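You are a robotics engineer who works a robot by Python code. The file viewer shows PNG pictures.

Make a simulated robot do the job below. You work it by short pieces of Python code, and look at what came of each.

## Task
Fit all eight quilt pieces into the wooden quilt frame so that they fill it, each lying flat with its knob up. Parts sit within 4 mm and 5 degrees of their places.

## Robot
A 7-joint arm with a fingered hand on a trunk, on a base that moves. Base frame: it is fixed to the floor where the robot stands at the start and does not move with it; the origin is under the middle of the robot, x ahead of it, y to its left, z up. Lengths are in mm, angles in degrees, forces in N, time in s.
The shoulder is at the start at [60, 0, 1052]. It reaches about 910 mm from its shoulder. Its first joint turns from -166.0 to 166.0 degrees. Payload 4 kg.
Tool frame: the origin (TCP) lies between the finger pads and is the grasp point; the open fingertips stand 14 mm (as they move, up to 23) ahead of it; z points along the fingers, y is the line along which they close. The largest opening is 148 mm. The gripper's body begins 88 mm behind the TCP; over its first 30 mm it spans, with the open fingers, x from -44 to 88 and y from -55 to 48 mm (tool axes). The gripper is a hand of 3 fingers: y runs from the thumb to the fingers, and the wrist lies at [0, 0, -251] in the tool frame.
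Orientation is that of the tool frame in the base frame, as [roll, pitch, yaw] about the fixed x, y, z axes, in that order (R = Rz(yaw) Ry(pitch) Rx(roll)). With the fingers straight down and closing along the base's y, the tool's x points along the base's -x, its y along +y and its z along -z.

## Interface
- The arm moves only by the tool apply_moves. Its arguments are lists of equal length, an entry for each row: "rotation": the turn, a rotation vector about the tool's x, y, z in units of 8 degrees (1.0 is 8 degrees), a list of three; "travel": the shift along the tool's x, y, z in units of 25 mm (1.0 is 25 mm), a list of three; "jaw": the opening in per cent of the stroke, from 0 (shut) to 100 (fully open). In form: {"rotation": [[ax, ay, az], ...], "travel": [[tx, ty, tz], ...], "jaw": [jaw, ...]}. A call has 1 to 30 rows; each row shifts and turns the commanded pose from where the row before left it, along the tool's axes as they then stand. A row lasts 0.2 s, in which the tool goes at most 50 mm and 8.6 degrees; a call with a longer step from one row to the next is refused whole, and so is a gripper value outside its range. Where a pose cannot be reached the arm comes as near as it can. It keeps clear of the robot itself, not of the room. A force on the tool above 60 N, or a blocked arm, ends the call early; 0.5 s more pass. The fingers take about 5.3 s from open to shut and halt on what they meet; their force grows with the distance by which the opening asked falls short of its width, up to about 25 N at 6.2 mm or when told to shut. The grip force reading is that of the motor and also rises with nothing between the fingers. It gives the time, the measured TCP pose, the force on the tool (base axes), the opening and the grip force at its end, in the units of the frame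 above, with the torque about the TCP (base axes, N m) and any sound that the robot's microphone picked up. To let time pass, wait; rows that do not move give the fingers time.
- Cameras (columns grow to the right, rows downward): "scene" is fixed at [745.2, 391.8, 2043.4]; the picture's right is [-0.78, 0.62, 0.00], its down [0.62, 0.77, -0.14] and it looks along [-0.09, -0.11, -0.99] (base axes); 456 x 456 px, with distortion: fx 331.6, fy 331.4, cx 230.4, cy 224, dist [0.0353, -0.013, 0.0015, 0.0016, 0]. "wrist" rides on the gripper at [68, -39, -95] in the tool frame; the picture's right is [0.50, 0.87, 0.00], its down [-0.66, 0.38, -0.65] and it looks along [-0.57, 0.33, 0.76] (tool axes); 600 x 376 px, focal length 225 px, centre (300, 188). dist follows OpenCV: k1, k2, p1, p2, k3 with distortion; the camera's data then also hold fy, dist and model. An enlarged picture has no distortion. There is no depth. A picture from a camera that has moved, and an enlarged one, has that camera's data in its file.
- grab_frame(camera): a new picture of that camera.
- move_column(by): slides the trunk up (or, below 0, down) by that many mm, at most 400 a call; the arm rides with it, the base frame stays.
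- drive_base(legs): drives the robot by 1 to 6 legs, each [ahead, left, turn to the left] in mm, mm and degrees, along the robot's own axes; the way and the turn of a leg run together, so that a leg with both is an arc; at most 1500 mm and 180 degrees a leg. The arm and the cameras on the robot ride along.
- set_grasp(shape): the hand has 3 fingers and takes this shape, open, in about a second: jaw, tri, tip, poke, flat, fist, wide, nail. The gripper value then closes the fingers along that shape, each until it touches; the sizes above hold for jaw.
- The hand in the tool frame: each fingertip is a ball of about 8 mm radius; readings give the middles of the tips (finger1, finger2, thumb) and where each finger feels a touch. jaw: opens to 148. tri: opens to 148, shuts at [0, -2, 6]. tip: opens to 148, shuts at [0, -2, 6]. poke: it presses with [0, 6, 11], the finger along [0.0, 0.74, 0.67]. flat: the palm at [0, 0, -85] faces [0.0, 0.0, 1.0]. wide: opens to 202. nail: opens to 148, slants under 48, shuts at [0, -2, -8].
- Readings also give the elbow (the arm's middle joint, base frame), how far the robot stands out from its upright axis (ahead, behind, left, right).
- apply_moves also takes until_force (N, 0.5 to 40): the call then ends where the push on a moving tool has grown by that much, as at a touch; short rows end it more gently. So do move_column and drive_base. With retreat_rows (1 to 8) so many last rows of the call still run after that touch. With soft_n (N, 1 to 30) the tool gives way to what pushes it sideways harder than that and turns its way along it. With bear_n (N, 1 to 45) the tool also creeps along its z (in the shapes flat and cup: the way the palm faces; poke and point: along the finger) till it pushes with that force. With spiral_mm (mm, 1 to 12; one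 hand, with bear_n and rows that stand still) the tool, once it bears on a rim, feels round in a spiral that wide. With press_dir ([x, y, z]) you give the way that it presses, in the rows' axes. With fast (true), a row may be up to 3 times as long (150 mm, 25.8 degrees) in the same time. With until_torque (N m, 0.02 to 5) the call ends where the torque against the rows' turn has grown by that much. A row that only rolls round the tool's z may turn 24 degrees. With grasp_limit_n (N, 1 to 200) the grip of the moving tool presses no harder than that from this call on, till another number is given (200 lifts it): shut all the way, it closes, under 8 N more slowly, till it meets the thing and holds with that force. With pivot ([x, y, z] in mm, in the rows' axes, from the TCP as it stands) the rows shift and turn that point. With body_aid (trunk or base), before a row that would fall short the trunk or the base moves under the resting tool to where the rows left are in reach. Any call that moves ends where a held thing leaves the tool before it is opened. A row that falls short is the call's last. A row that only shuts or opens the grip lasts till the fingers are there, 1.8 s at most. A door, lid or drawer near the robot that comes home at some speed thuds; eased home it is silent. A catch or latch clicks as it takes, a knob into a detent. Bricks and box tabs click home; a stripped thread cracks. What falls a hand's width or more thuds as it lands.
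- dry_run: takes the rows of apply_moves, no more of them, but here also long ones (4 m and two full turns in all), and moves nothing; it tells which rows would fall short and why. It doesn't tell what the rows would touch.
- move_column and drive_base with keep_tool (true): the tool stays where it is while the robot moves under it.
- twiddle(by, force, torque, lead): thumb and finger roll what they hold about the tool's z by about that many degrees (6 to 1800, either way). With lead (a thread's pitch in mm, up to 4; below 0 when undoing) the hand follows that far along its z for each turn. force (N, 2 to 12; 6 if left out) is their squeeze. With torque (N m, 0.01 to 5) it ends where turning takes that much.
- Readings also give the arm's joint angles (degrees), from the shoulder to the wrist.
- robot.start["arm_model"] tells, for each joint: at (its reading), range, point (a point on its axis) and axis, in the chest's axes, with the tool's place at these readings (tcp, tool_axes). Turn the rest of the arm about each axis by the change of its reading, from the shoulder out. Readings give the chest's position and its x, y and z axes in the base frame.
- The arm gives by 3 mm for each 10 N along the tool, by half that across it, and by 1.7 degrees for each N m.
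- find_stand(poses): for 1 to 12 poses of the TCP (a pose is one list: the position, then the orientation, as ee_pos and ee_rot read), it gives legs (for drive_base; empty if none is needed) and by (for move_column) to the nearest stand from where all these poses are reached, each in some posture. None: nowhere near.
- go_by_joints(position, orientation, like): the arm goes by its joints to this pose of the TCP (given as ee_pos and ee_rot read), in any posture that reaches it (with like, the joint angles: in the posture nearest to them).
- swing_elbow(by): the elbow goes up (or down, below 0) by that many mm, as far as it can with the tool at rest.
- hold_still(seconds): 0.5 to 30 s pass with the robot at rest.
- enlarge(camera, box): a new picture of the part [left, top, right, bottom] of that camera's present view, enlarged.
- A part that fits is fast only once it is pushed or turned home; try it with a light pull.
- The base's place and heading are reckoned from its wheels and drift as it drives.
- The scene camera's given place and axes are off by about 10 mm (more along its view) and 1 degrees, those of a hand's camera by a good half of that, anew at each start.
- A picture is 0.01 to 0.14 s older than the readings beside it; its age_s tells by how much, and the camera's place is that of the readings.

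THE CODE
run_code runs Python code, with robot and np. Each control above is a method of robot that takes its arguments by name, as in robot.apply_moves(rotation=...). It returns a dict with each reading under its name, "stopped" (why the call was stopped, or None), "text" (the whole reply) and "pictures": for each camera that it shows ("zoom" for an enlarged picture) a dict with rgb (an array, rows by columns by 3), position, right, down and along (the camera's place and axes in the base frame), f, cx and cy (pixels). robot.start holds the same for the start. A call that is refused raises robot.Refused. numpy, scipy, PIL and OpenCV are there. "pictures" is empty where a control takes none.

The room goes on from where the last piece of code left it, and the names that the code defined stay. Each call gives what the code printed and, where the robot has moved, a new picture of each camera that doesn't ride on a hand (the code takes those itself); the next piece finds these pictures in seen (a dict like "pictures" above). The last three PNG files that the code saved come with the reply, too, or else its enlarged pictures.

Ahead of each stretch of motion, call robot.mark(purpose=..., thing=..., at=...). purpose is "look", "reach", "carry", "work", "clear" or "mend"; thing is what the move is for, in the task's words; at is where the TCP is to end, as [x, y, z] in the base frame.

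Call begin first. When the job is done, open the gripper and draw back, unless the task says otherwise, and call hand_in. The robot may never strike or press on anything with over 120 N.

Request:
begin()

```text
The code runs in /workdir/runs/start0.
time_s: 0.0
ee_pos: [316.3, -149.1, 1110.0]
ee_rot: [-180.0, 0.1, 179.9]
wrist_force: [0.6, -0.7, 0.6]
ft_torque: [0.0, 0.01, 0.0]
opening: 147.9
gripper_force: 0.1
shape: jaw
fingertips: [[71.3, 41.1, 6.0], [-70.5, 41.1, 6.0], [0.0, -82.4, 6.2]]
joint angles: [20.9, -10.9, -8.0, 112.3, -1.5, 78.5, -118.4]
elbow: [30.7, 4.8, 1387.9]
trunk travel left (down, up): [-487.0, 103.0]
robot x, y, heading: [2.5, -4.1, -0.1]
stands out: [399.0, 285.0, 335.0, 261.0]
chest position: [0.7, 0.4, 1050.9]
chest axes: [[1.0, 0.0, 0.0], [0.0, 1.0, 0.0], [0.0, 0.0, 1.0]]
at 0 s; pictures: scene
```

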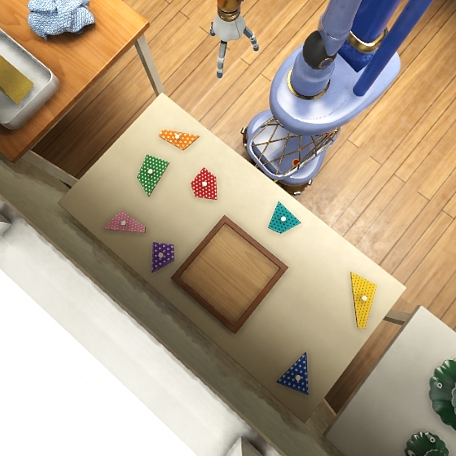

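```python
import json, cv2
from PIL import Image
s=robot.start
for k,v in s.items():
    if k not in('pictures','text'): print(k,v)
for k,v in s['pictures'].items():
    print(k,{a:b for a,b in v.items() if a!='rgb'})
r=robot.enlarge(camera='scene',box=[90,110,250,280])
print(r['text'])
z=r['pictures']['zoom']; print({a:b for a,b in z.items() if a!='rgb'}, z['rgb'].shape)
r=robot.enlarge(camera='scene',box=[160,190,310,340])
r=robot.enlarge(camera='scene',box=[255,255,405,405])
```

```text
stopped None
time_s 0.0
ee_pos [316.3, -149.1, 1110.0]
ee_rot [-180.0, 0.1, 179.9]
wrist_force [0.6, -0.7, 0.6]
ft_torque [0.0, 0.01, 0.0]
opening 147.9
gripper_force 0.1
shape jaw
fingertips [[71.3, 41.1, 6.0], [-70.5, 41.1, 6.0], [0.0, -82.4, 6.2]]
joint angles [20.9, -10.9, -8.0, 112.3, -1.5, 78.5, -118.4]
elbow [30.7, 4.8, 1387.9]
trunk travel left (down, up) [-487.0, 103.0]
robot x, y, heading [2.5, -4.1, -0.1]
stands out [399.0, 285.0, 335.0, 261.0]
chest position [0.7, 0.4, 1050.9]
chest axes [[1.0, 0.0, 0.0], [0.0, 1.0, 0.0], [0.0, 0.0, 1.0]]
arm_model {'at': [20.86, -10.92, -7.96, 112.34, -1.54, 78.49, -118.38], 'range': [[-164.0, 164.0], [-84.0, 118.0], [-147.0, 147.0], [2.0, 147.0], [-164.0, 164.0], [-115.0, 115.0], [-172.0, 172.0]], 'point': [[60.0, 0.0, -161.7], [60.0, 0.0, 0.2], [42.1, 6.8, 99.3], [31.8, 5.3, 337.5], [126.9, -47.2, 352.6], [316.5, -149.7, 308.7], [316.5, -149.6, 238.7]], 'axis': [[0.0, 0.0, -1.0], [0.3562, 0.9344, 0.0], [-0.1771, 0.0675, 0.9819], [0.4798, 0.877, 0.0263], [0.8621, -0.4657, -0.1996], [0.4753, 0.8798, 0.0], [-0.0001, 0.0, -1.0]], 'slides': [False, False, False, False, False, False, False], 'tcp': [316.5, -149.6, 58.1], 'tool_axes': [[-1.0, -0.0001, 0.0001], [-0.0001, 1.0, 0.0], [-0.0001, 0.0, -1.0]]}
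scene {'position': array([ 745.2,  391.8, 2043.4]), 'right': array([-0.782 ,  0.6233,  0.    ]), 'down': array([ 0.6167,  0.7737, -0.145 ]), 'along': array([-0.0904, -0.1134, -0.9894]), 'f': 331.6, 'cx': 230.4, 'cy': 224.0, 'fy': 331.4, 'dist': array([ 0.0353, -0.013 ,  0.0015,  0.0016,  0.    ]), 'model': 'radial', 'age_s': 0.052}
wrist {'position': array([ 249. , -189.2, 1204.5]), 'right': array([-4.996e-01,  8.663e-01,  6.000e-04]), 'down': array([0.6558, 0.3777, 0.6537]), 'along': array([ 0.5661,  0.3269, -0.7568]), 'f': 225.2, 'cx': 300.0, 'cy': 188.0, 'age_s': 0.013}
2.69 times; it has an f, cx and cy of its own
{'position': array([ 745.2,  391.8, 2043.4]), 'right': array([-0.782 ,  0.6233,  0.    ]), 'down': array([ 0.6167,  0.7737, -0.145 ]), 'along': array([-0.0904, -0.1134, -0.9894]), 'f': 890.8, 'cx': 389.4, 'cy': 305.6, 'age_s': 0.052} (456, 456, 3)
at 0 s; pictures: 002_zoom.png, 003_zoom.png, 004_zoom.png
```

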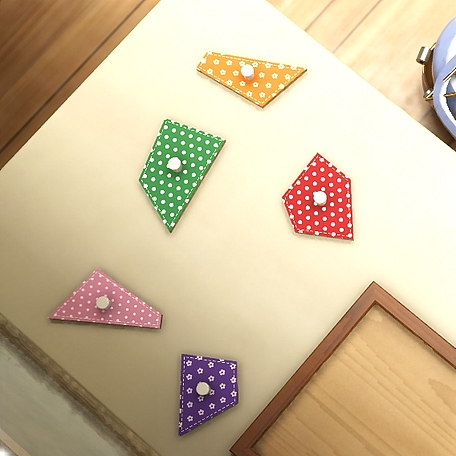

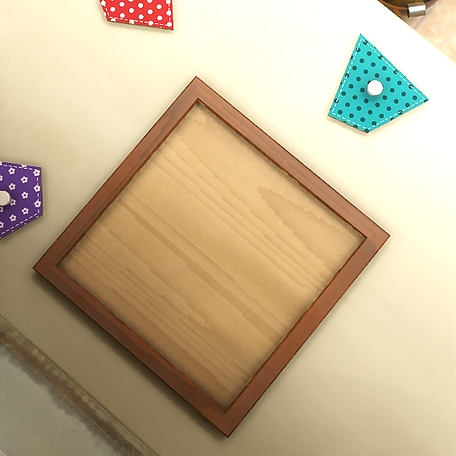

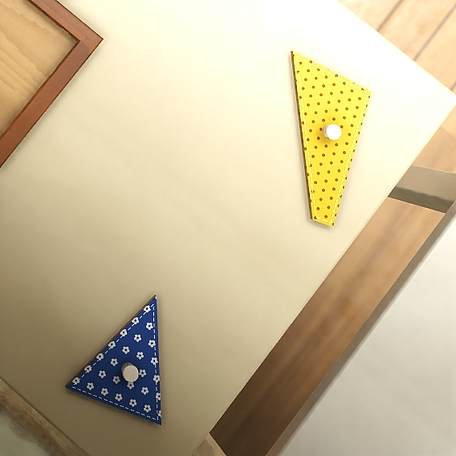

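```python
cent={'orange':(179,139),'green':(153,174),'red':(205,184),'pink':(125,222),'purple':(162,256),'teal':(284,218),'yellow':(363,299),'blue':(295,375)}
Z={}
for k,(u,v) in cent.items():
    r=robot.enlarge(camera='scene',box=[u-38,v-38,u+38,v+38]); Z[k]=r['pictures']['zoom']
for k,(u,v) in {'fN':(226,228),'fE':(275,268),'fS':(235,320),'fW':(185,278)}.items():
    r=robot.enlarge(camera='scene',box=[u-38,v-38,u+38,v+38]); Z[k]=r['pictures']['zoom']
ks=list(Z)
def sheet(ims,n): 
    rows=[np.hstack(ims[i:i+n]) for i in range(0,len(ims),n)]
    return np.vstack(rows)
w=robot.grab_frame(camera='wrist')['pictures']['wrist']
W0=w
Image.fromarray(sheet([Z[k]['rgb'] for k in ks[:4]],2)).save('a.png')
Image.fromarray(sheet([Z[k]['rgb'] for k in ks[4:8]],2)).save('b.png')
Image.fromarray(w['rgb']).resize((1200,752),Image.BICUBIC).save('c.png')
print({a:b for a,b in Z['red'].items() if a!='rgb'})
```

```text
{'position': array([ 745.2,  391.8, 2043.4]), 'right': array([-0.782 ,  0.6233,  0.    ]), 'down': array([ 0.6167,  0.7737, -0.145 ]), 'along': array([-0.0904, -0.1134, -0.9894]), 'f': 1991.2, 'cx': 380.3, 'cy': 468.1, 'age_s': 0.052}
at 0 s; pictures: a.png, b.png, c.png
```

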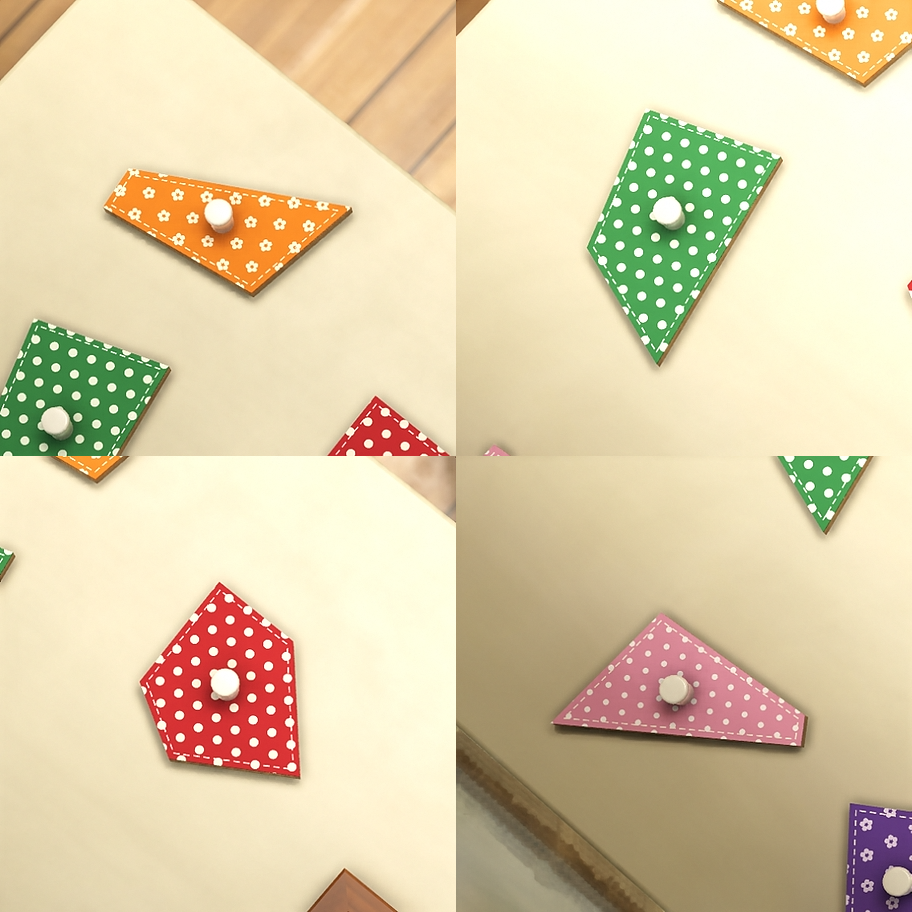

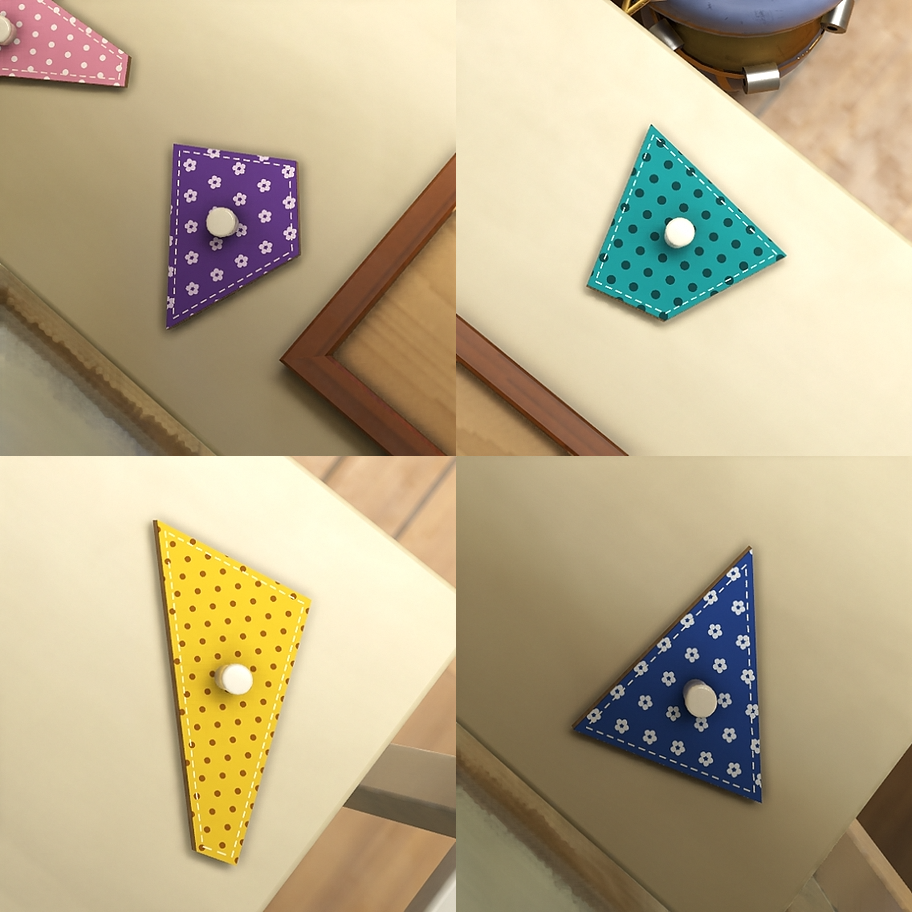

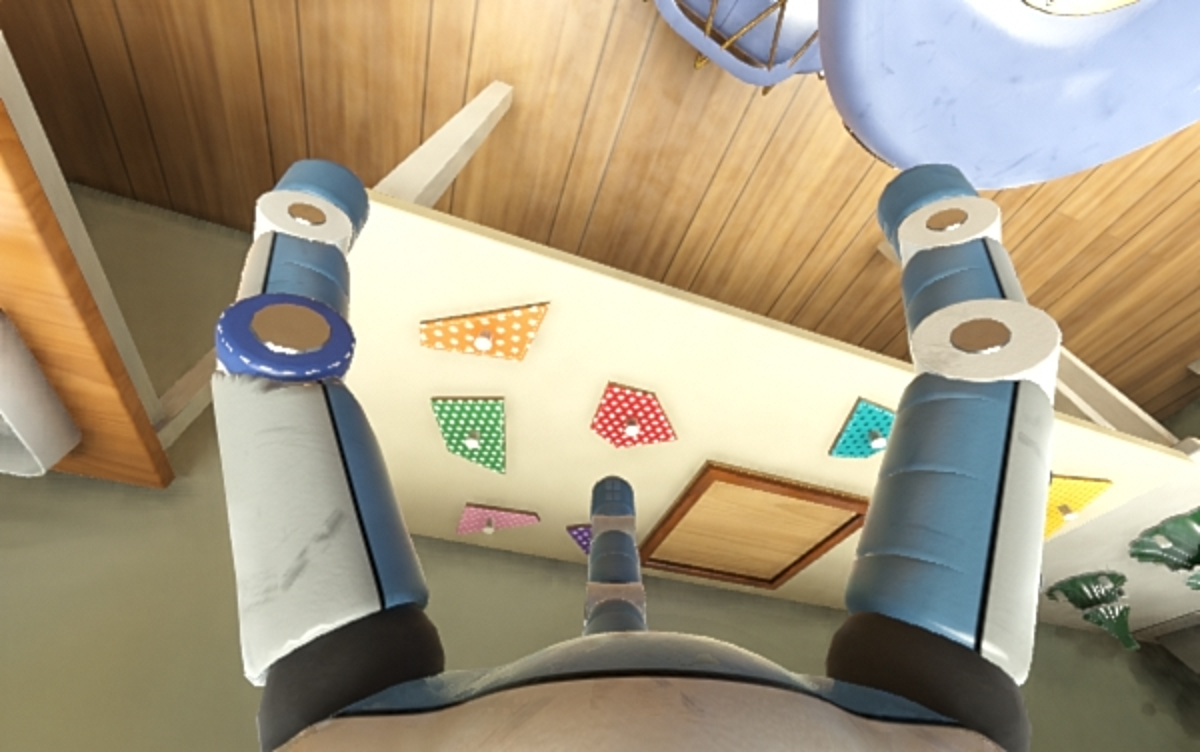

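```python
WZ={}
for k,(u,v) in {'orange':(242,166),'green':(236,216),'red':(316,207),'pink':(248,260),'teal':(436,214)}.items():
    r=robot.enlarge(camera='wrist',box=[u-50,v-31,u+50,v+31]); WZ[k]=r['pictures']['zoom']
r=robot.enlarge(camera='wrist',box=[310,220,450,305]); WZ['frame']=r['pictures']['zoom']
print([v['rgb'].shape for v in WZ.values()])
Image.fromarray(sheet([v['rgb'] for v in WZ.values()],2)).save('a.png')
Image.fromarray(sheet([Z[k]['rgb'] for k in ks[8:12]],2)).save('b.png')
def ray(c,u,v):
    d=np.array(c['along'])+np.array(c['right'])*(u-c['cx'])/c['f']+np.array(c['down'])*(v-c['cy'])/c.get('fy',c['f'])
    return np.array(c['position'],float),d/np.linalg.norm(d)
def onz(c,u,v,z):
    o,d=ray(c,u,v); return o+d*(z-o[2])/d[2]
def proj(c,P):
    P=np.atleast_2d(P)-c['position']; R=np.array([c['right'],c['down'],c['along']]); q=P@R.T
    return np.c_[c['cx']+c['f']*q[:,0]/q[:,2],c['cy']+c.get('fy',c['f'])*q[:,1]/q[:,2]]
def tri(rays):
    A=np.zeros((3,3));b=np.zeros(3)
    for o,d in rays:
        M=np.eye(3)-np.outer(d,d);A+=M;b+=M@o
    P=np.linalg.solve(A,b)
    return P,[np.linalg.norm(np.cross(P-o,d)) for o,d in rays]
for k,a,b in [('orange',(218,212),(483/2,342/2)),('green',(211,212),(472/2,442/2)),('red',(226,226),(632/2,430/2)),('pink',(218,234),(489/2,529/2))]:
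    print(k,tri([ray(Z[k],*a),ray(W0,*b)]))
```

```text
[(376, 600, 3), (376, 600, 3), (376, 600, 3), (376, 600, 3), (376, 600, 3), (376, 600, 3)]
orange (array([ 576.53160595, -153.33354967,  797.23578299]), [np.float64(1.4732618711555294), np.float64(1.473261871155616)])
green (array([ 745.51505597, -106.09256455,  796.94369885]), [np.float64(0.9775738919190876), np.float64(0.9775738919191861)])
red (array([610.54023478,  66.46588651, 803.15059504]), [np.float64(1.4269086239563047), np.float64(1.4269086239562727)])
pink (array([945.56693206,  -5.8334719 , 796.7258    ]), [np.float64(1.3045540580399504), np.float64(1.3045540580397352)])
at 0 s; pictures: a.png, b.png
```

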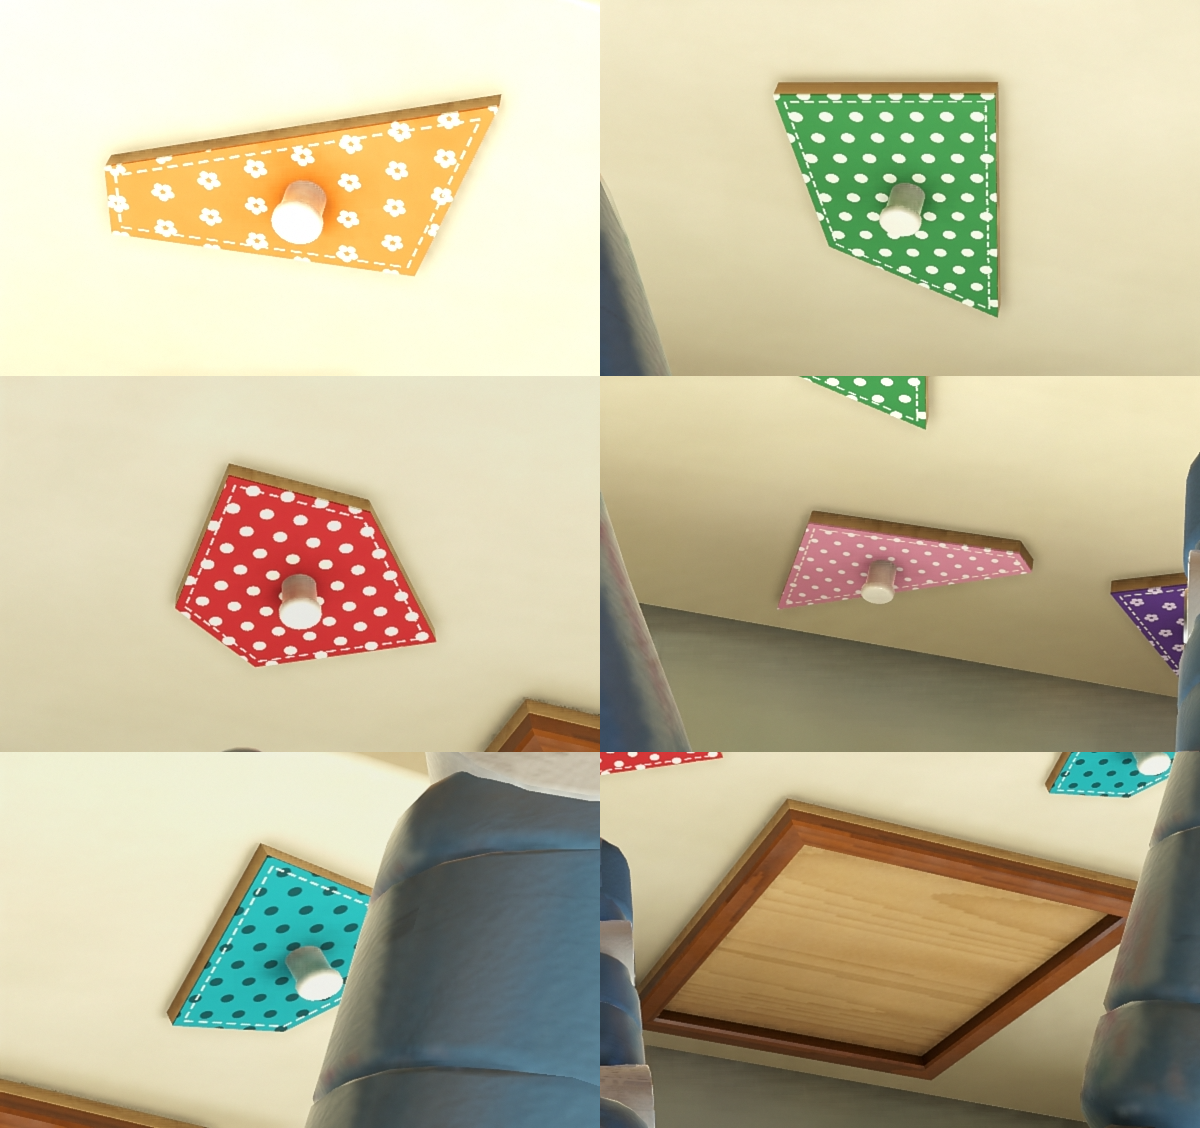

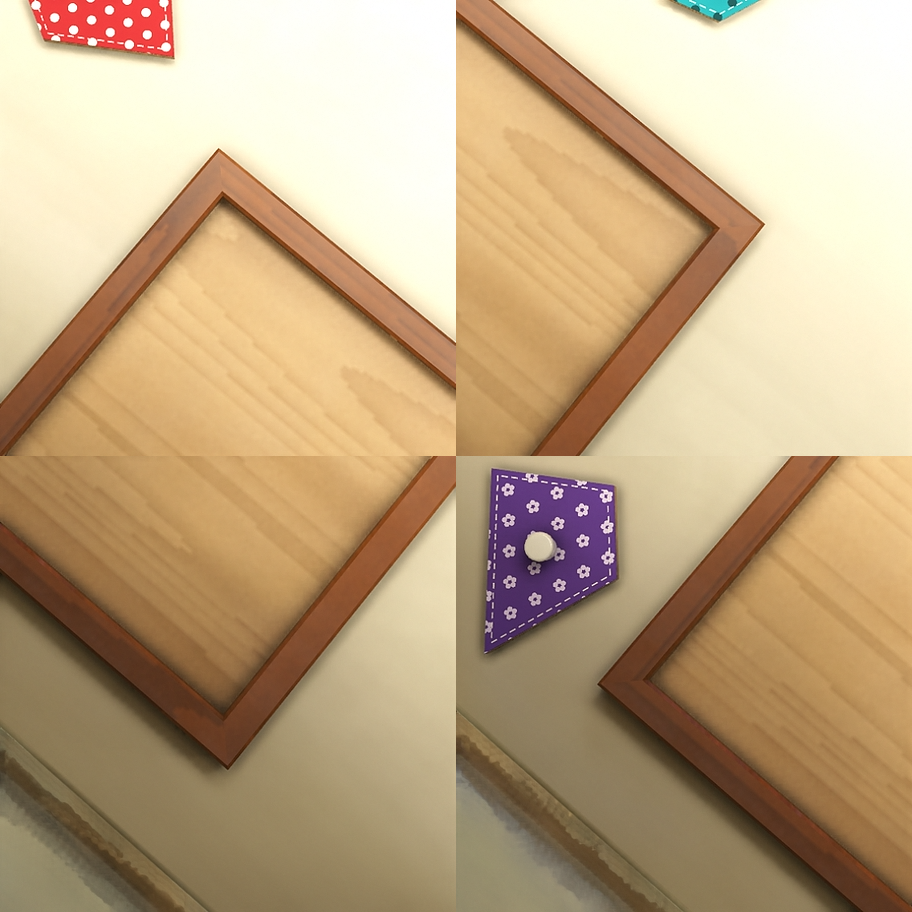

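```python
from scipy import ndimage as ndi
from scipy.optimize import least_squares
from scipy.spatial.transform import Rotation as Rot
C0={'orange':[(130,168),(352,207),(252,292),(104,208)],
'green':[(646-456,109),(780-456,157),(657-456,363),(587-456,247)],
'red':[(219,582-456),(294,640-456),(300,776-456),(169,760-456),(140,683-456)],
'pink':[(662-456,613-456),(805-456,716-456),(801-456,746-456),(551-456,723-456)],
'purple':[(174,144),(297,161),(298,255),(166,328)],
'teal':[(651-456,124),(787-456,256),(665-456,320),(587-456,285)],
'yellow':[(158,520-456),(311,599-456),(238,865-456),(197,851-456)],
'blue':[(753-456,548-456),(762-456,803-456),(575-456,730-456)]}
def samp(img,pts):
    return np.stack([ndi.map_coordinates(img[...,c].astype(float),[pts[...,1],pts[...,0]],order=1,mode='nearest') for c in range(3)],-1)
def robust_line(P,thr=0.6):
    best=None;rng=np.random.default_rng(0)
    for _ in range(300):
        i,j=rng.choice(len(P),2,replace=False);d=P[j]-P[i]
        if np.linalg.norm(d)<1e-6: continue
        n=np.array([-d[1],d[0]])/np.linalg.norm(d);e=np.abs((P-P[i])@n);sc=np.sum(np.clip(1-(e/thr)**2,0,1))
        if best is None or sc>best[0]:best=(sc,e<thr)
    Q=P[best[1]];m=Q.mean(0);n=np.linalg.svd(Q-m)[2][1]
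    return n,n@m,Q
def edge_pts(img,a,b,cen,w=6,t0=.06,N=60):
    a=np.array(a,float);b=np.array(b,float);d=(b-a)/np.linalg.norm(b-a);n=np.array([-d[1],d[0]])
    if n@(a-cen)<0:n=-n
    ts=np.linspace(t0,1-t0,N);s=np.arange(-w,w+.01,.25)
    base=a+np.outer(ts,b-a)
    pr=samp(img,base[:,None,:]+s[None,:,None]*n)
    inner=samp(img,base[:,None,:]+np.arange(-14,-2,1.)[None,:,None]*n).reshape(-1,3)
    col=np.median(inner,0)
    dist=np.linalg.norm(pr-col,axis=2)
    out=[]
    for i in range(N):
        ok=np.where(dist[i]<30)[0]
        if len(ok)<4: continue
        j=ok[-1]
        if j>=len(s)-8: continue
        top=dist[i,j:j+9].max();h=max(top/2,31)
        kk=j
        while kk<len(s)-1 and dist[i,kk]<h:kk+=1
        f=(h-dist[i,kk-1])/(dist[i,kk]-dist[i,kk-1]+1e-9)
        out.append(base[i]+n*(s[kk-1]+.25*f))
    return np.array(out)
def refine(img,C,w=6):
    C=np.array(C,float);cen=C.mean(0);L=[];E=[]
    for i in range(len(C)):
        P=edge_pts(img,C[i],C[(i+1)%len(C)],cen,w);n,c,Q=robust_line(P);L.append((n,c));E.append(Q)
    return np.array([np.linalg.solve(np.array([L[i-1][0],L[i][0]]),[L[i-1][1],L[i][1]]) for i in range(len(C))]),E
def draw(img,polys,sc=2,col=(255,0,255),pts=None):
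    im=cv2.resize(img,None,fx=sc,fy=sc,interpolation=cv2.INTER_CUBIC)
    for C in polys: cv2.polylines(im,[np.round(((np.array(C)+.5)*sc-.5)*16).astype(np.int32)],True,col,1,cv2.LINE_AA,4)
    if pts is not None:
        for p in pts: cv2.circle(im,tuple(np.round((np.array(p)+.5)*sc-.5).astype(int)),1,(0,0,0),-1)
    return im
C1={};E1={};ims=[]
def info(P):
    n=len(P);L=[np.linalg.norm(P[(i+1)%n]-P[i]) for i in range(n)]
    A=[np.degrees(np.arccos(np.dot(P[i-1]-P[i],P[(i+1)%n]-P[i])/L[i-1]/L[i])) for i in range(n)]
    ar=.5*sum(P[i,0]*P[(i+1)%n,1]-P[i,1]*P[(i+1)%n,0] for i in range(n))
    return np.round(L,1),np.round(A,1),round(ar)
PW={}
for k in C0:
    C1[k],E1[k]=refine(Z[k]['rgb'],C0[k]);ims.append(draw(Z[k]['rgb'],[C1[k]],2)[100:850,150:750])
    PW[k]=np.array([onz(Z[k],*p,773)[:2] for p in C1[k]])
    print(k,info(PW[k]),[len(e) for e in E1[k]],np.round(PW[k].mean(0)))
print(sum(info(PW[k])[2] for k in PW))
Fi={'fN':(222,191),'fE':(720-456,229),'fS':(224,718-456),'fW':(645-456,681-456)}
Fo={'fN':(219,148),'fE':(765-456,224),'fS':(228,769-456),'fW':(598-456,685-456)}
FI=np.array([onz(Z[k],*p,778)[:2] for k,p in Fi.items()]);FO=np.array([onz(Z[k],*p,778)[:2] for k,p in Fo.items()])
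print(FI,info(FI),info(FO))
Image.fromarray(sheet(ims[:4],2)).save('a.png');Image.fromarray(sheet(ims[4:],2)).save('b.png')
```

```text
orange (array([152.5,  89.1, 117.2,  31.9]), array([110.9,  52.6, 106.9,  89.5]), -7270) [50, 51, 48, 39] [ 582. -166.]
green (array([ 96.4, 160.5,  91.9, 102. ]), array([ 90.3,  81.2,  60.7, 127.8]), -11344) [31, 47, 47, 47] [ 748. -113.]
red (array([64.1, 90.8, 86.6, 55.2, 85.3]), array([ 87.5, 132.8,  78.8, 119.4, 121.5]), -9458) [34, 50, 43, 38, 48] [611.  59.]
pink (array([117.7,  20.1, 162.2,  99.1]), array([ 97.5, 119.6,  90.3,  52.6]), -7416) [52, 60, 52, 55] [938.   2.]
purple (array([ 79.2,  59.8,  94.4, 117.3]), array([ 82.4, 100.8, 116.8,  60.1]), -7122) [47, 41, 50, 42] [905. 179.]
teal (array([122.3,  89.9,  54.9, 114.3]), array([ 66.9,  73.1, 127.3,  92.7]), -8394) [53, 49, 44, 45] [465. 361.]
yellow (array([106.1, 169.9,  25.2, 202.2]), array([ 58.2,  98.5,  90.2, 113. ]), -11263) [51, 38, 55, 52] [431. 782.]
blue (array([146.2, 117.8, 151.6]), array([46.6, 69.1, 64.3]), -8046) [33, 60, 22] [787. 828.]
-70313
[[640.62825763 227.06528904]
 [585.20603406 497.43991318]
 [853.51850741 550.8666414 ]
 [908.91858618 283.80661071]] (array([276. , 273.6, 272.7, 274.2]), array([89.6, 89.7, 90.5, 90.2]), -75150) (array([315.3, 315.8, 314.9, 315.3]), array([90. , 89.9, 90. , 90.1]), -99437)
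at 0 s; pictures: a.png, b.png
```

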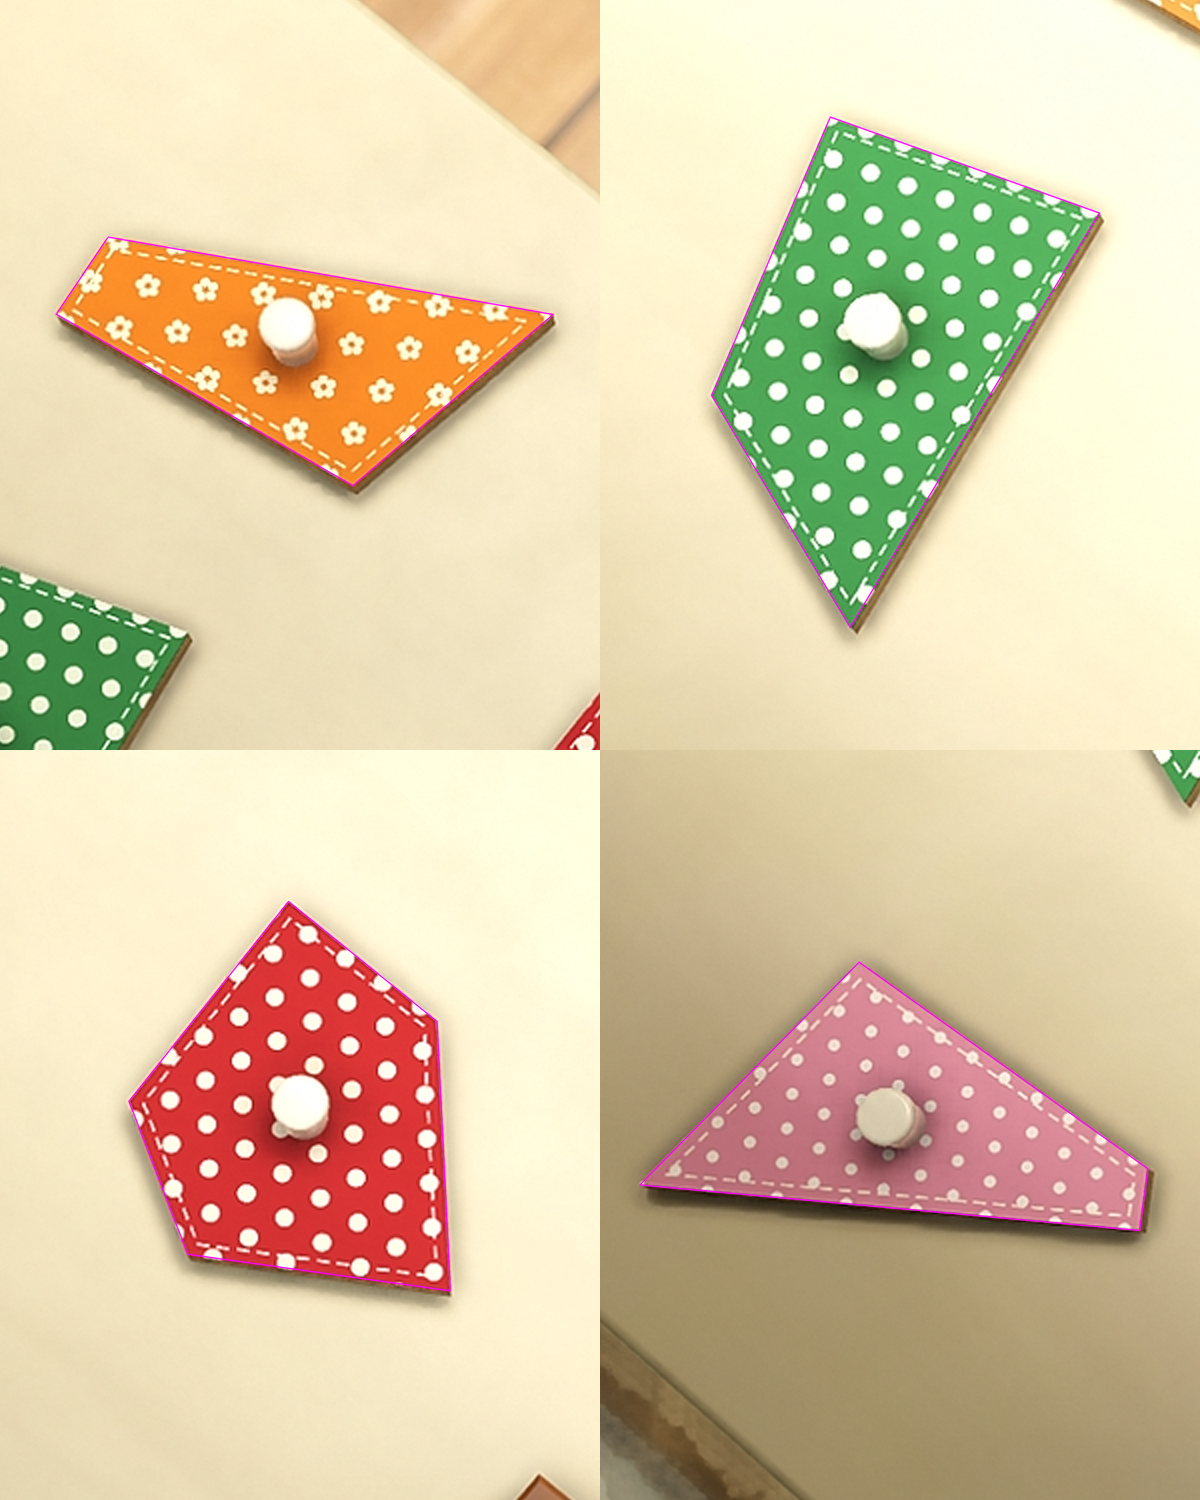

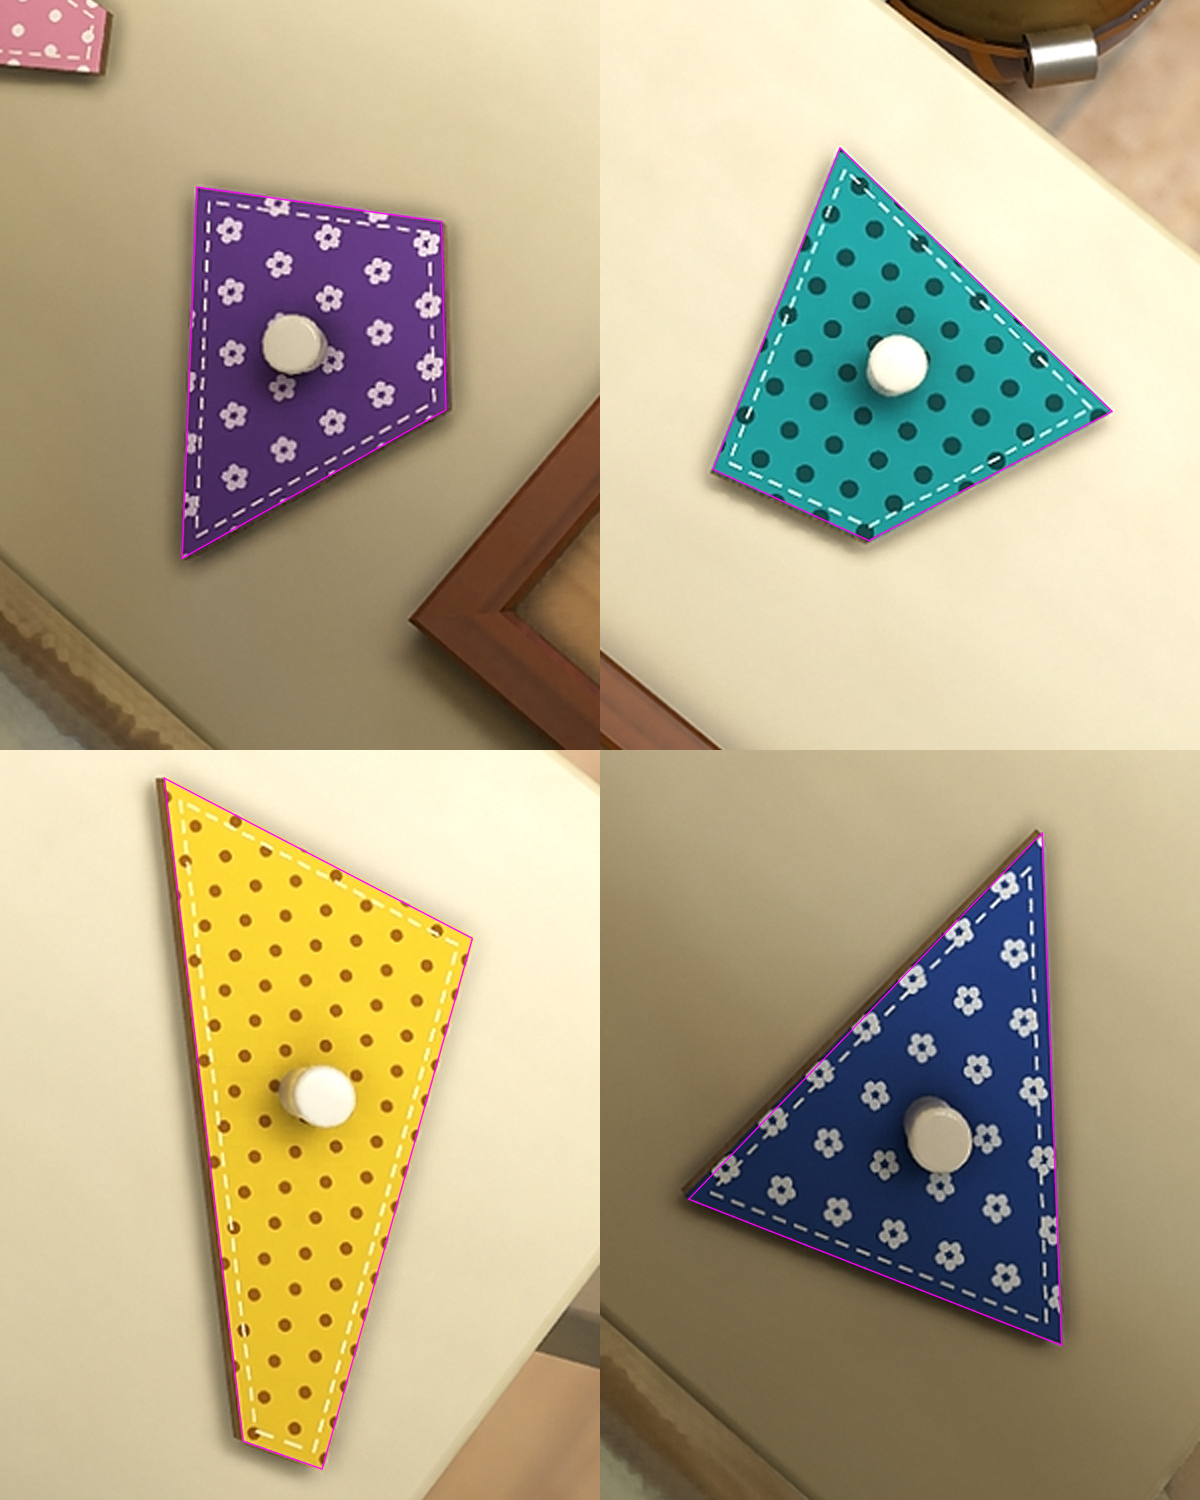

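```python
def R2(a): 
    a=np.radians(a);return np.array([[np.cos(a),-np.sin(a)],[np.sin(a),np.cos(a)]])
def centroid(P):
    x,y=P.T;x1,y1=np.roll(x,-1),np.roll(y,-1);c=x*y1-x1*y;A=c.sum()/2
    return np.array([((x+x1)*c).sum(),((y+y1)*c).sum()])/(6*A)
sc=robot.start['pictures']['scene']
full=robot.enlarge(camera='scene',box=[0,0,456,456])['pictures']['zoom']
TC=[]
for p in [(162,93),(406,287),(307,421),(59,203)]:
    K=np.array([[sc['f'],0,sc['cx']],[0,sc['fy'],sc['cy']],[0,0,1]])
    q=cv2.undistortPoints(np.array([[p]],float),K,sc['dist'],P=K)[0,0]
    TC.append(onz(sc,*q,763)[:2])
TC=np.array(TC);print(TC,info(TC))
kn={'orange':(218,212),'green':(211,210),'red':(225,226),'pink':(218,234),'purple':(220.5,222),'teal':(224,232),'yellow':(237,223),'blue':(245,244)}
for k in PW: print(k,np.round(centroid(PW[k]),1),np.round(onz(Z[k],*kn[k],798),1))
r=robot.enlarge(camera='scene',box=[200,0,440,240])
poses=[[*centroid(PW[k]),790,180,0,180] for k in PW]+[[747,390,790,180,0,180]]
try: print(robot.find_stand(poses=poses)['text'])
except Exception as e: print(e)
for k,p in zip(list(PW),poses):
    print(k,robot.find_stand(poses=[p,poses[-1]])['text'])
```

```text
[[ 508.39150593 -358.38223572]
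 [ 261.93645042  842.06669082]
 [ 856.09472487  965.21138861]
 [1101.00296163 -238.73679427]] (array([1225.5,  606.8, 1228.6,  604.6]), array([90.2, 90.1, 89.8, 89.9]), -743191)
orange [ 576.1 -158. ] [ 577.3 -154.4  798. ]
green [ 745.4 -110.9] [ 745.1 -107.7  798. ]
red [610.6  61.5] [611.4  63.6 798. ]
pink [947.1 -10. ] [946.   -6.7 798. ]
purple [909.  176.9] [908.  178.3 798. ]
teal [459.6 357.9] [461.6 358.3 798. ]
yellow [418.  769.2] [420.  766.6 798. ]
blue [786.9 828. ] [786.5 824.3 798. ]
legs: None
by: None
orange legs: [[225.0, 150.0, 0.0]]
by: 100.0
green legs: [[300.0, 75.0, 0.0]]
by: 100.0
red legs: [[225.0, 150.0, 0.0]]
by: 100.0
pink legs: [[375.0, 0.0, 0.0]]
by: 100.0
purple legs: [[375.0, 0.0, 0.0]]
by: 100.0
teal legs: [[300.0, 75.0, 0.0]]
by: 100.0
yellow legs: [[225.0, 300.0, 0.0]]
by: 100.0
blue legs: [[375.0, 450.0, 0.0]]
by: 100.0
at 0 s; pictures: scene, 024_zoom.png, 025_zoom.png
```

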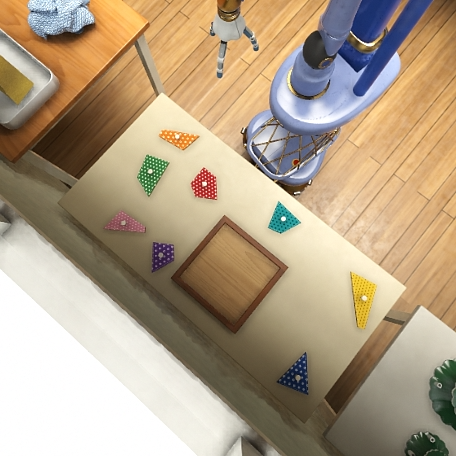

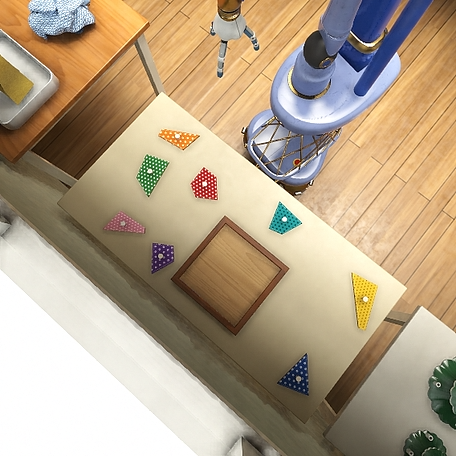

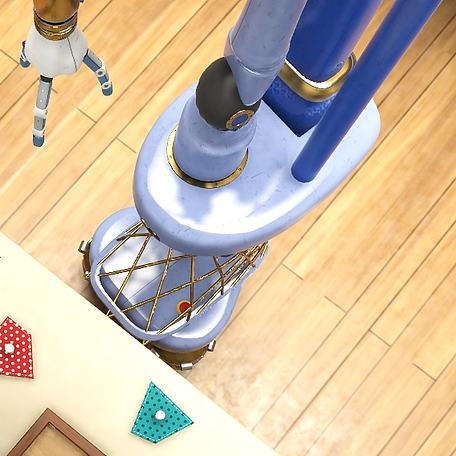

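```python
a=robot.enlarge(camera='wrist',box=[300,0,600,188])['pictures']['zoom']
b=robot.enlarge(camera='wrist',box=[150,0,450,188])['pictures']['zoom']
c=robot.enlarge(camera='wrist',box=[420,100,600,260])['pictures']['zoom']
d=robot.enlarge(camera='scene',box=[230,90,350,210])['pictures']['zoom']
e=robot.enlarge(camera='scene',box=[260,0,420,160])['pictures']['zoom']
RB=dict(a=a,b=b,c=c,d=d,e=e)
Image.fromarray(np.vstack([cv2.resize(x['rgb'],None,fx=2,fy=2,interpolation=cv2.INTER_CUBIC) for x in (a,b)])).save('a.png')
Image.fromarray(np.hstack([cv2.resize(x['rgb'],None,fx=2,fy=2,interpolation=cv2.INTER_CUBIC) for x in (d,e)])).save('b.png')
Image.fromarray(c['rgb']).save('c.png')
```

```text
at 0 s; pictures: a.png, b.png, c.png
```

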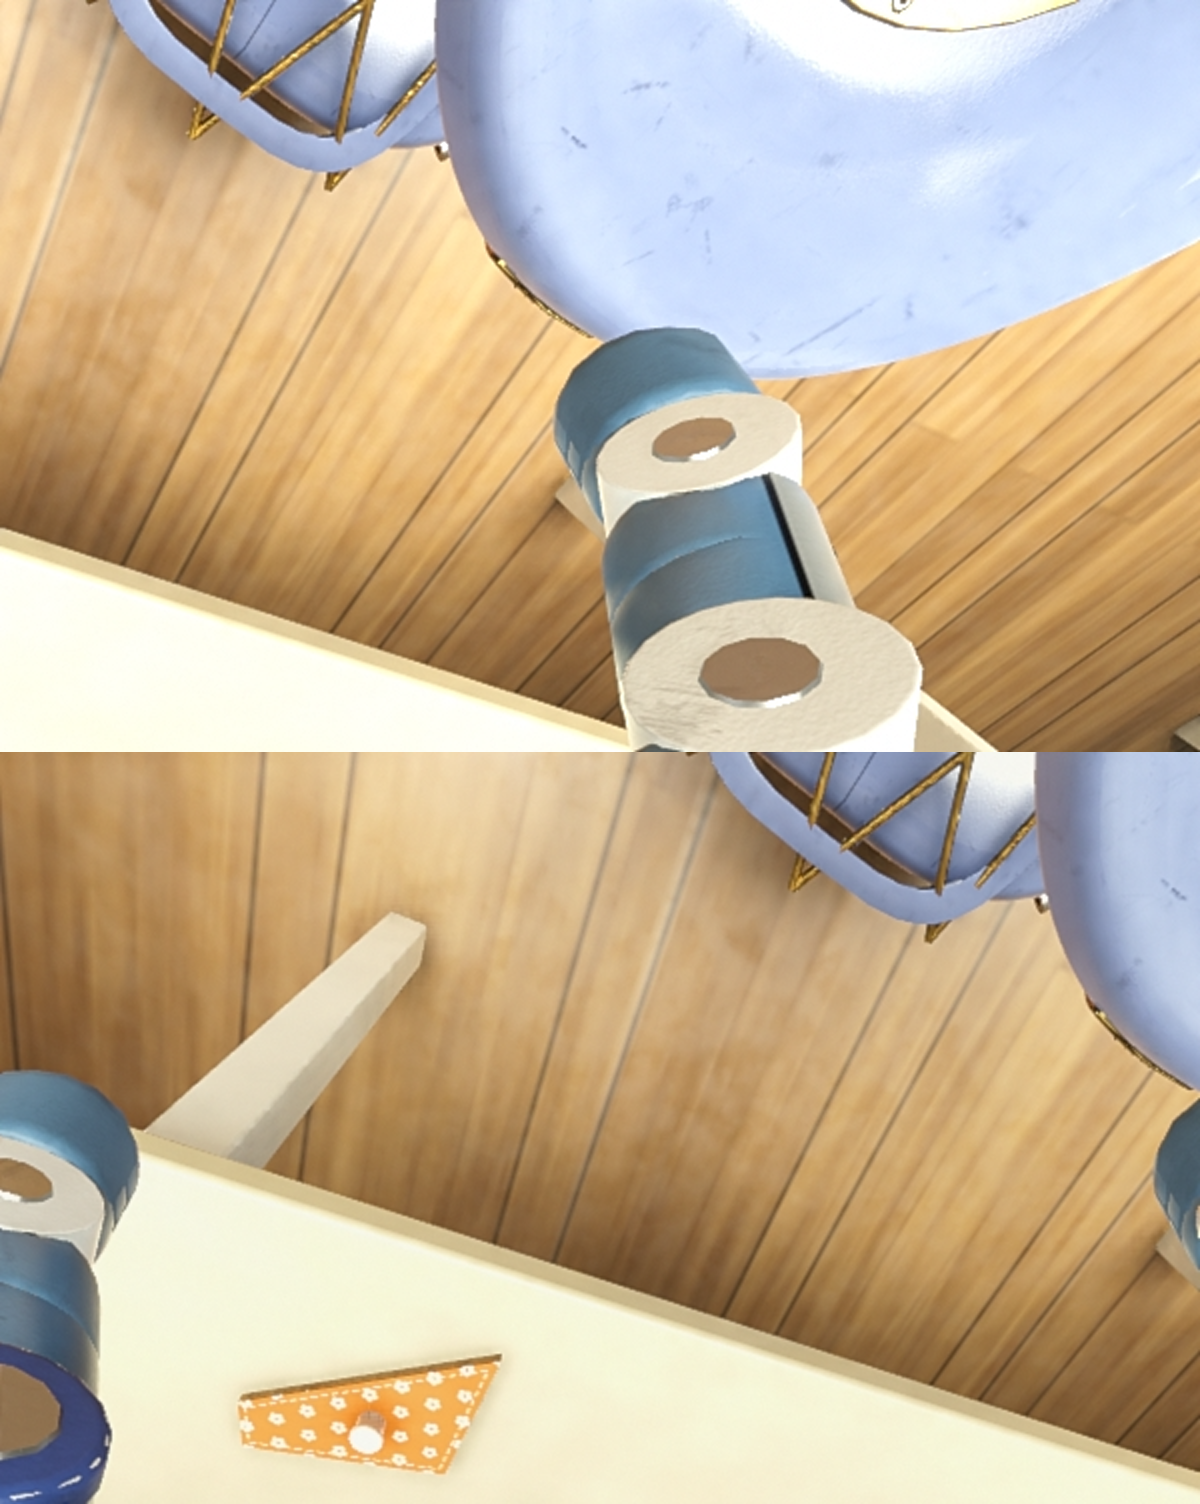

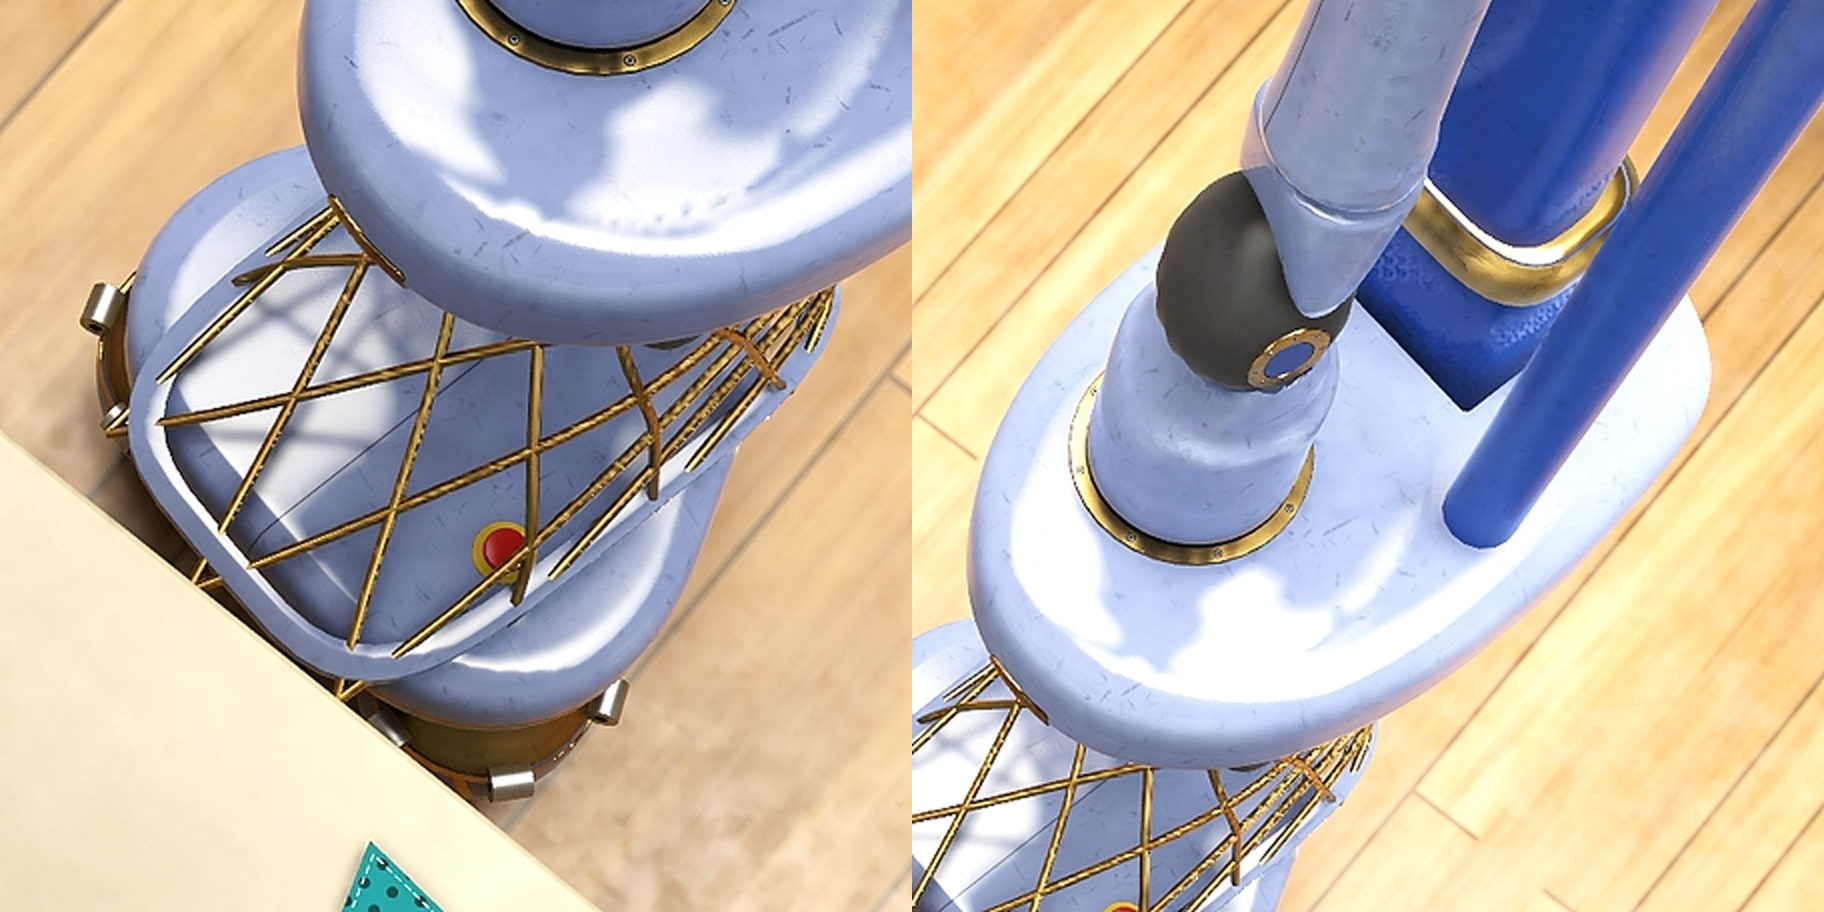

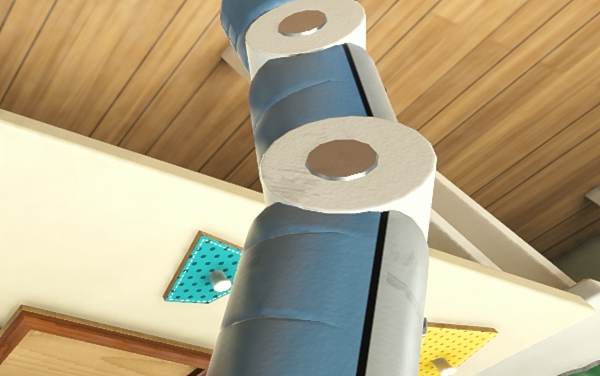

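```python
a,b,d,e=RB['a'],RB['b'],RB['d'],RB['e']
def T2(c1,p1,c2,p2,s=2): 
    P,er=tri([ray(c1,p1[0]/s,p1[1]/s),ray(c2,p2[0]/s,p2[1]/s)]);return np.round(P),round(er[0],1)
print('emblem',T2(a,(540,295),d,(366,238)), T2(a,(488,245),d,(333,197)),T2(a,(592,335),d,(402,280)))
print('screw',T2(a,(903,2),d,(513,39)),T2(a,(903,2),d,(629,61)))
for pa in [(340,140),(379,132),(243,97),(213,72)]:
    print(pa,[T2(a,pa,d,pd) for pd in [(355,648),(397,654),(250,566),(224,532)]])
print('low',T2(a,(331,188),d,(338,696)),T2(a,(192,137),d,(196,585)))
print('leg foot',onz(b,393/2,(912-752)/2,0),onz(b,427/2,(926-752)/2,0),onz(a,555/2,495/2,0))
for z in (600,700,800,850,890):
    print(z,[np.round(onz(d,u/2,v/2,z)[:2]) for u,v in [(300,100),(366,238),(560,346),(800,290),(655,440),(360,262),(300,262),(780,385)]])
```

```text
emblem (array([228.,  48., 807.]), np.float64(3.3)) (array([225.,  19., 801.]), np.float64(2.8)) (array([228.,  78., 809.]), np.float64(4.0))
screw (array([132.,  32., 876.]), np.float64(4.1)) (array([ 97.,  66., 839.]), np.float64(16.2))
(340, 140) [(array([198., 131., 229.]), np.float64(5.2)), (array([184., 145., 209.]), np.float64(9.4)), (array([232.,  72., 370.]), np.float64(33.7)), (array([240.,  54., 419.]), np.float64(38.8))]
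(379, 132) [(array([192., 140., 257.]), np.float64(20.1)), (array([178., 155., 234.]), np.float64(6.1)), (array([228.,  80., 400.]), np.float64(46.0)), (array([236.,  61., 447.]), np.float64(50.3))]
(243, 97) [(array([183.,  91.,  76.]), np.float64(29.7)), (array([170., 104.,  66.]), np.float64(46.2)), (array([218.,  34., 228.]), np.float64(6.2)), (array([227.,  17., 285.]), np.float64(13.4))]
(213, 72) [(array([171.,  73.,   7.]), np.float64(41.2)), (array([159.,  86.,   3.]), np.float64(58.4)), (array([208.,  17., 164.]), np.float64(2.5)), (array([217.,   1., 225.]), np.float64(5.4))]
low (array([230., 151., 225.]), np.float64(5.6)) (array([261.,  17., 220.]), np.float64(2.2))
leg foot [ 502.70011883 -311.41586067    0.        ] [ 496.024088   -272.98329799    0.        ] [339.9327771  772.53445396   0.        ]
600 [array([ 120., -104.]), array([145., -10.]), array([ 98., 115.]), array([-38., 178.]), array([ 92., 196.]), array([158.,  -1.]), array([186., -23.]), array([ 11., 216.])]
700 [array([163., -69.]), array([187.,  18.]), array([143., 134.]), array([ 16., 193.]), array([137., 209.]), array([199.,  27.]), array([225.,   6.]), array([ 62., 228.])]
800 [array([207., -35.]), array([228.,  46.]), array([188., 154.]), array([ 71., 208.]), array([183., 223.]), array([239.,  54.]), array([264.,  34.]), array([113., 241.])]
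850 [array([228., -18.]), array([249.,  60.]), array([210., 163.]), array([ 98., 215.]), array([205., 230.]), array([260.,  67.]), array([283.,  49.]), array([138., 247.])]
890 [array([245.,  -4.]), array([266.,  71.]), array([228., 171.]), array([119., 221.]), array([223., 235.]), array([276.,  78.]), array([299.,  60.]), array([159., 251.])]
at 0 s; pictures: none, as the robot has not moved
```

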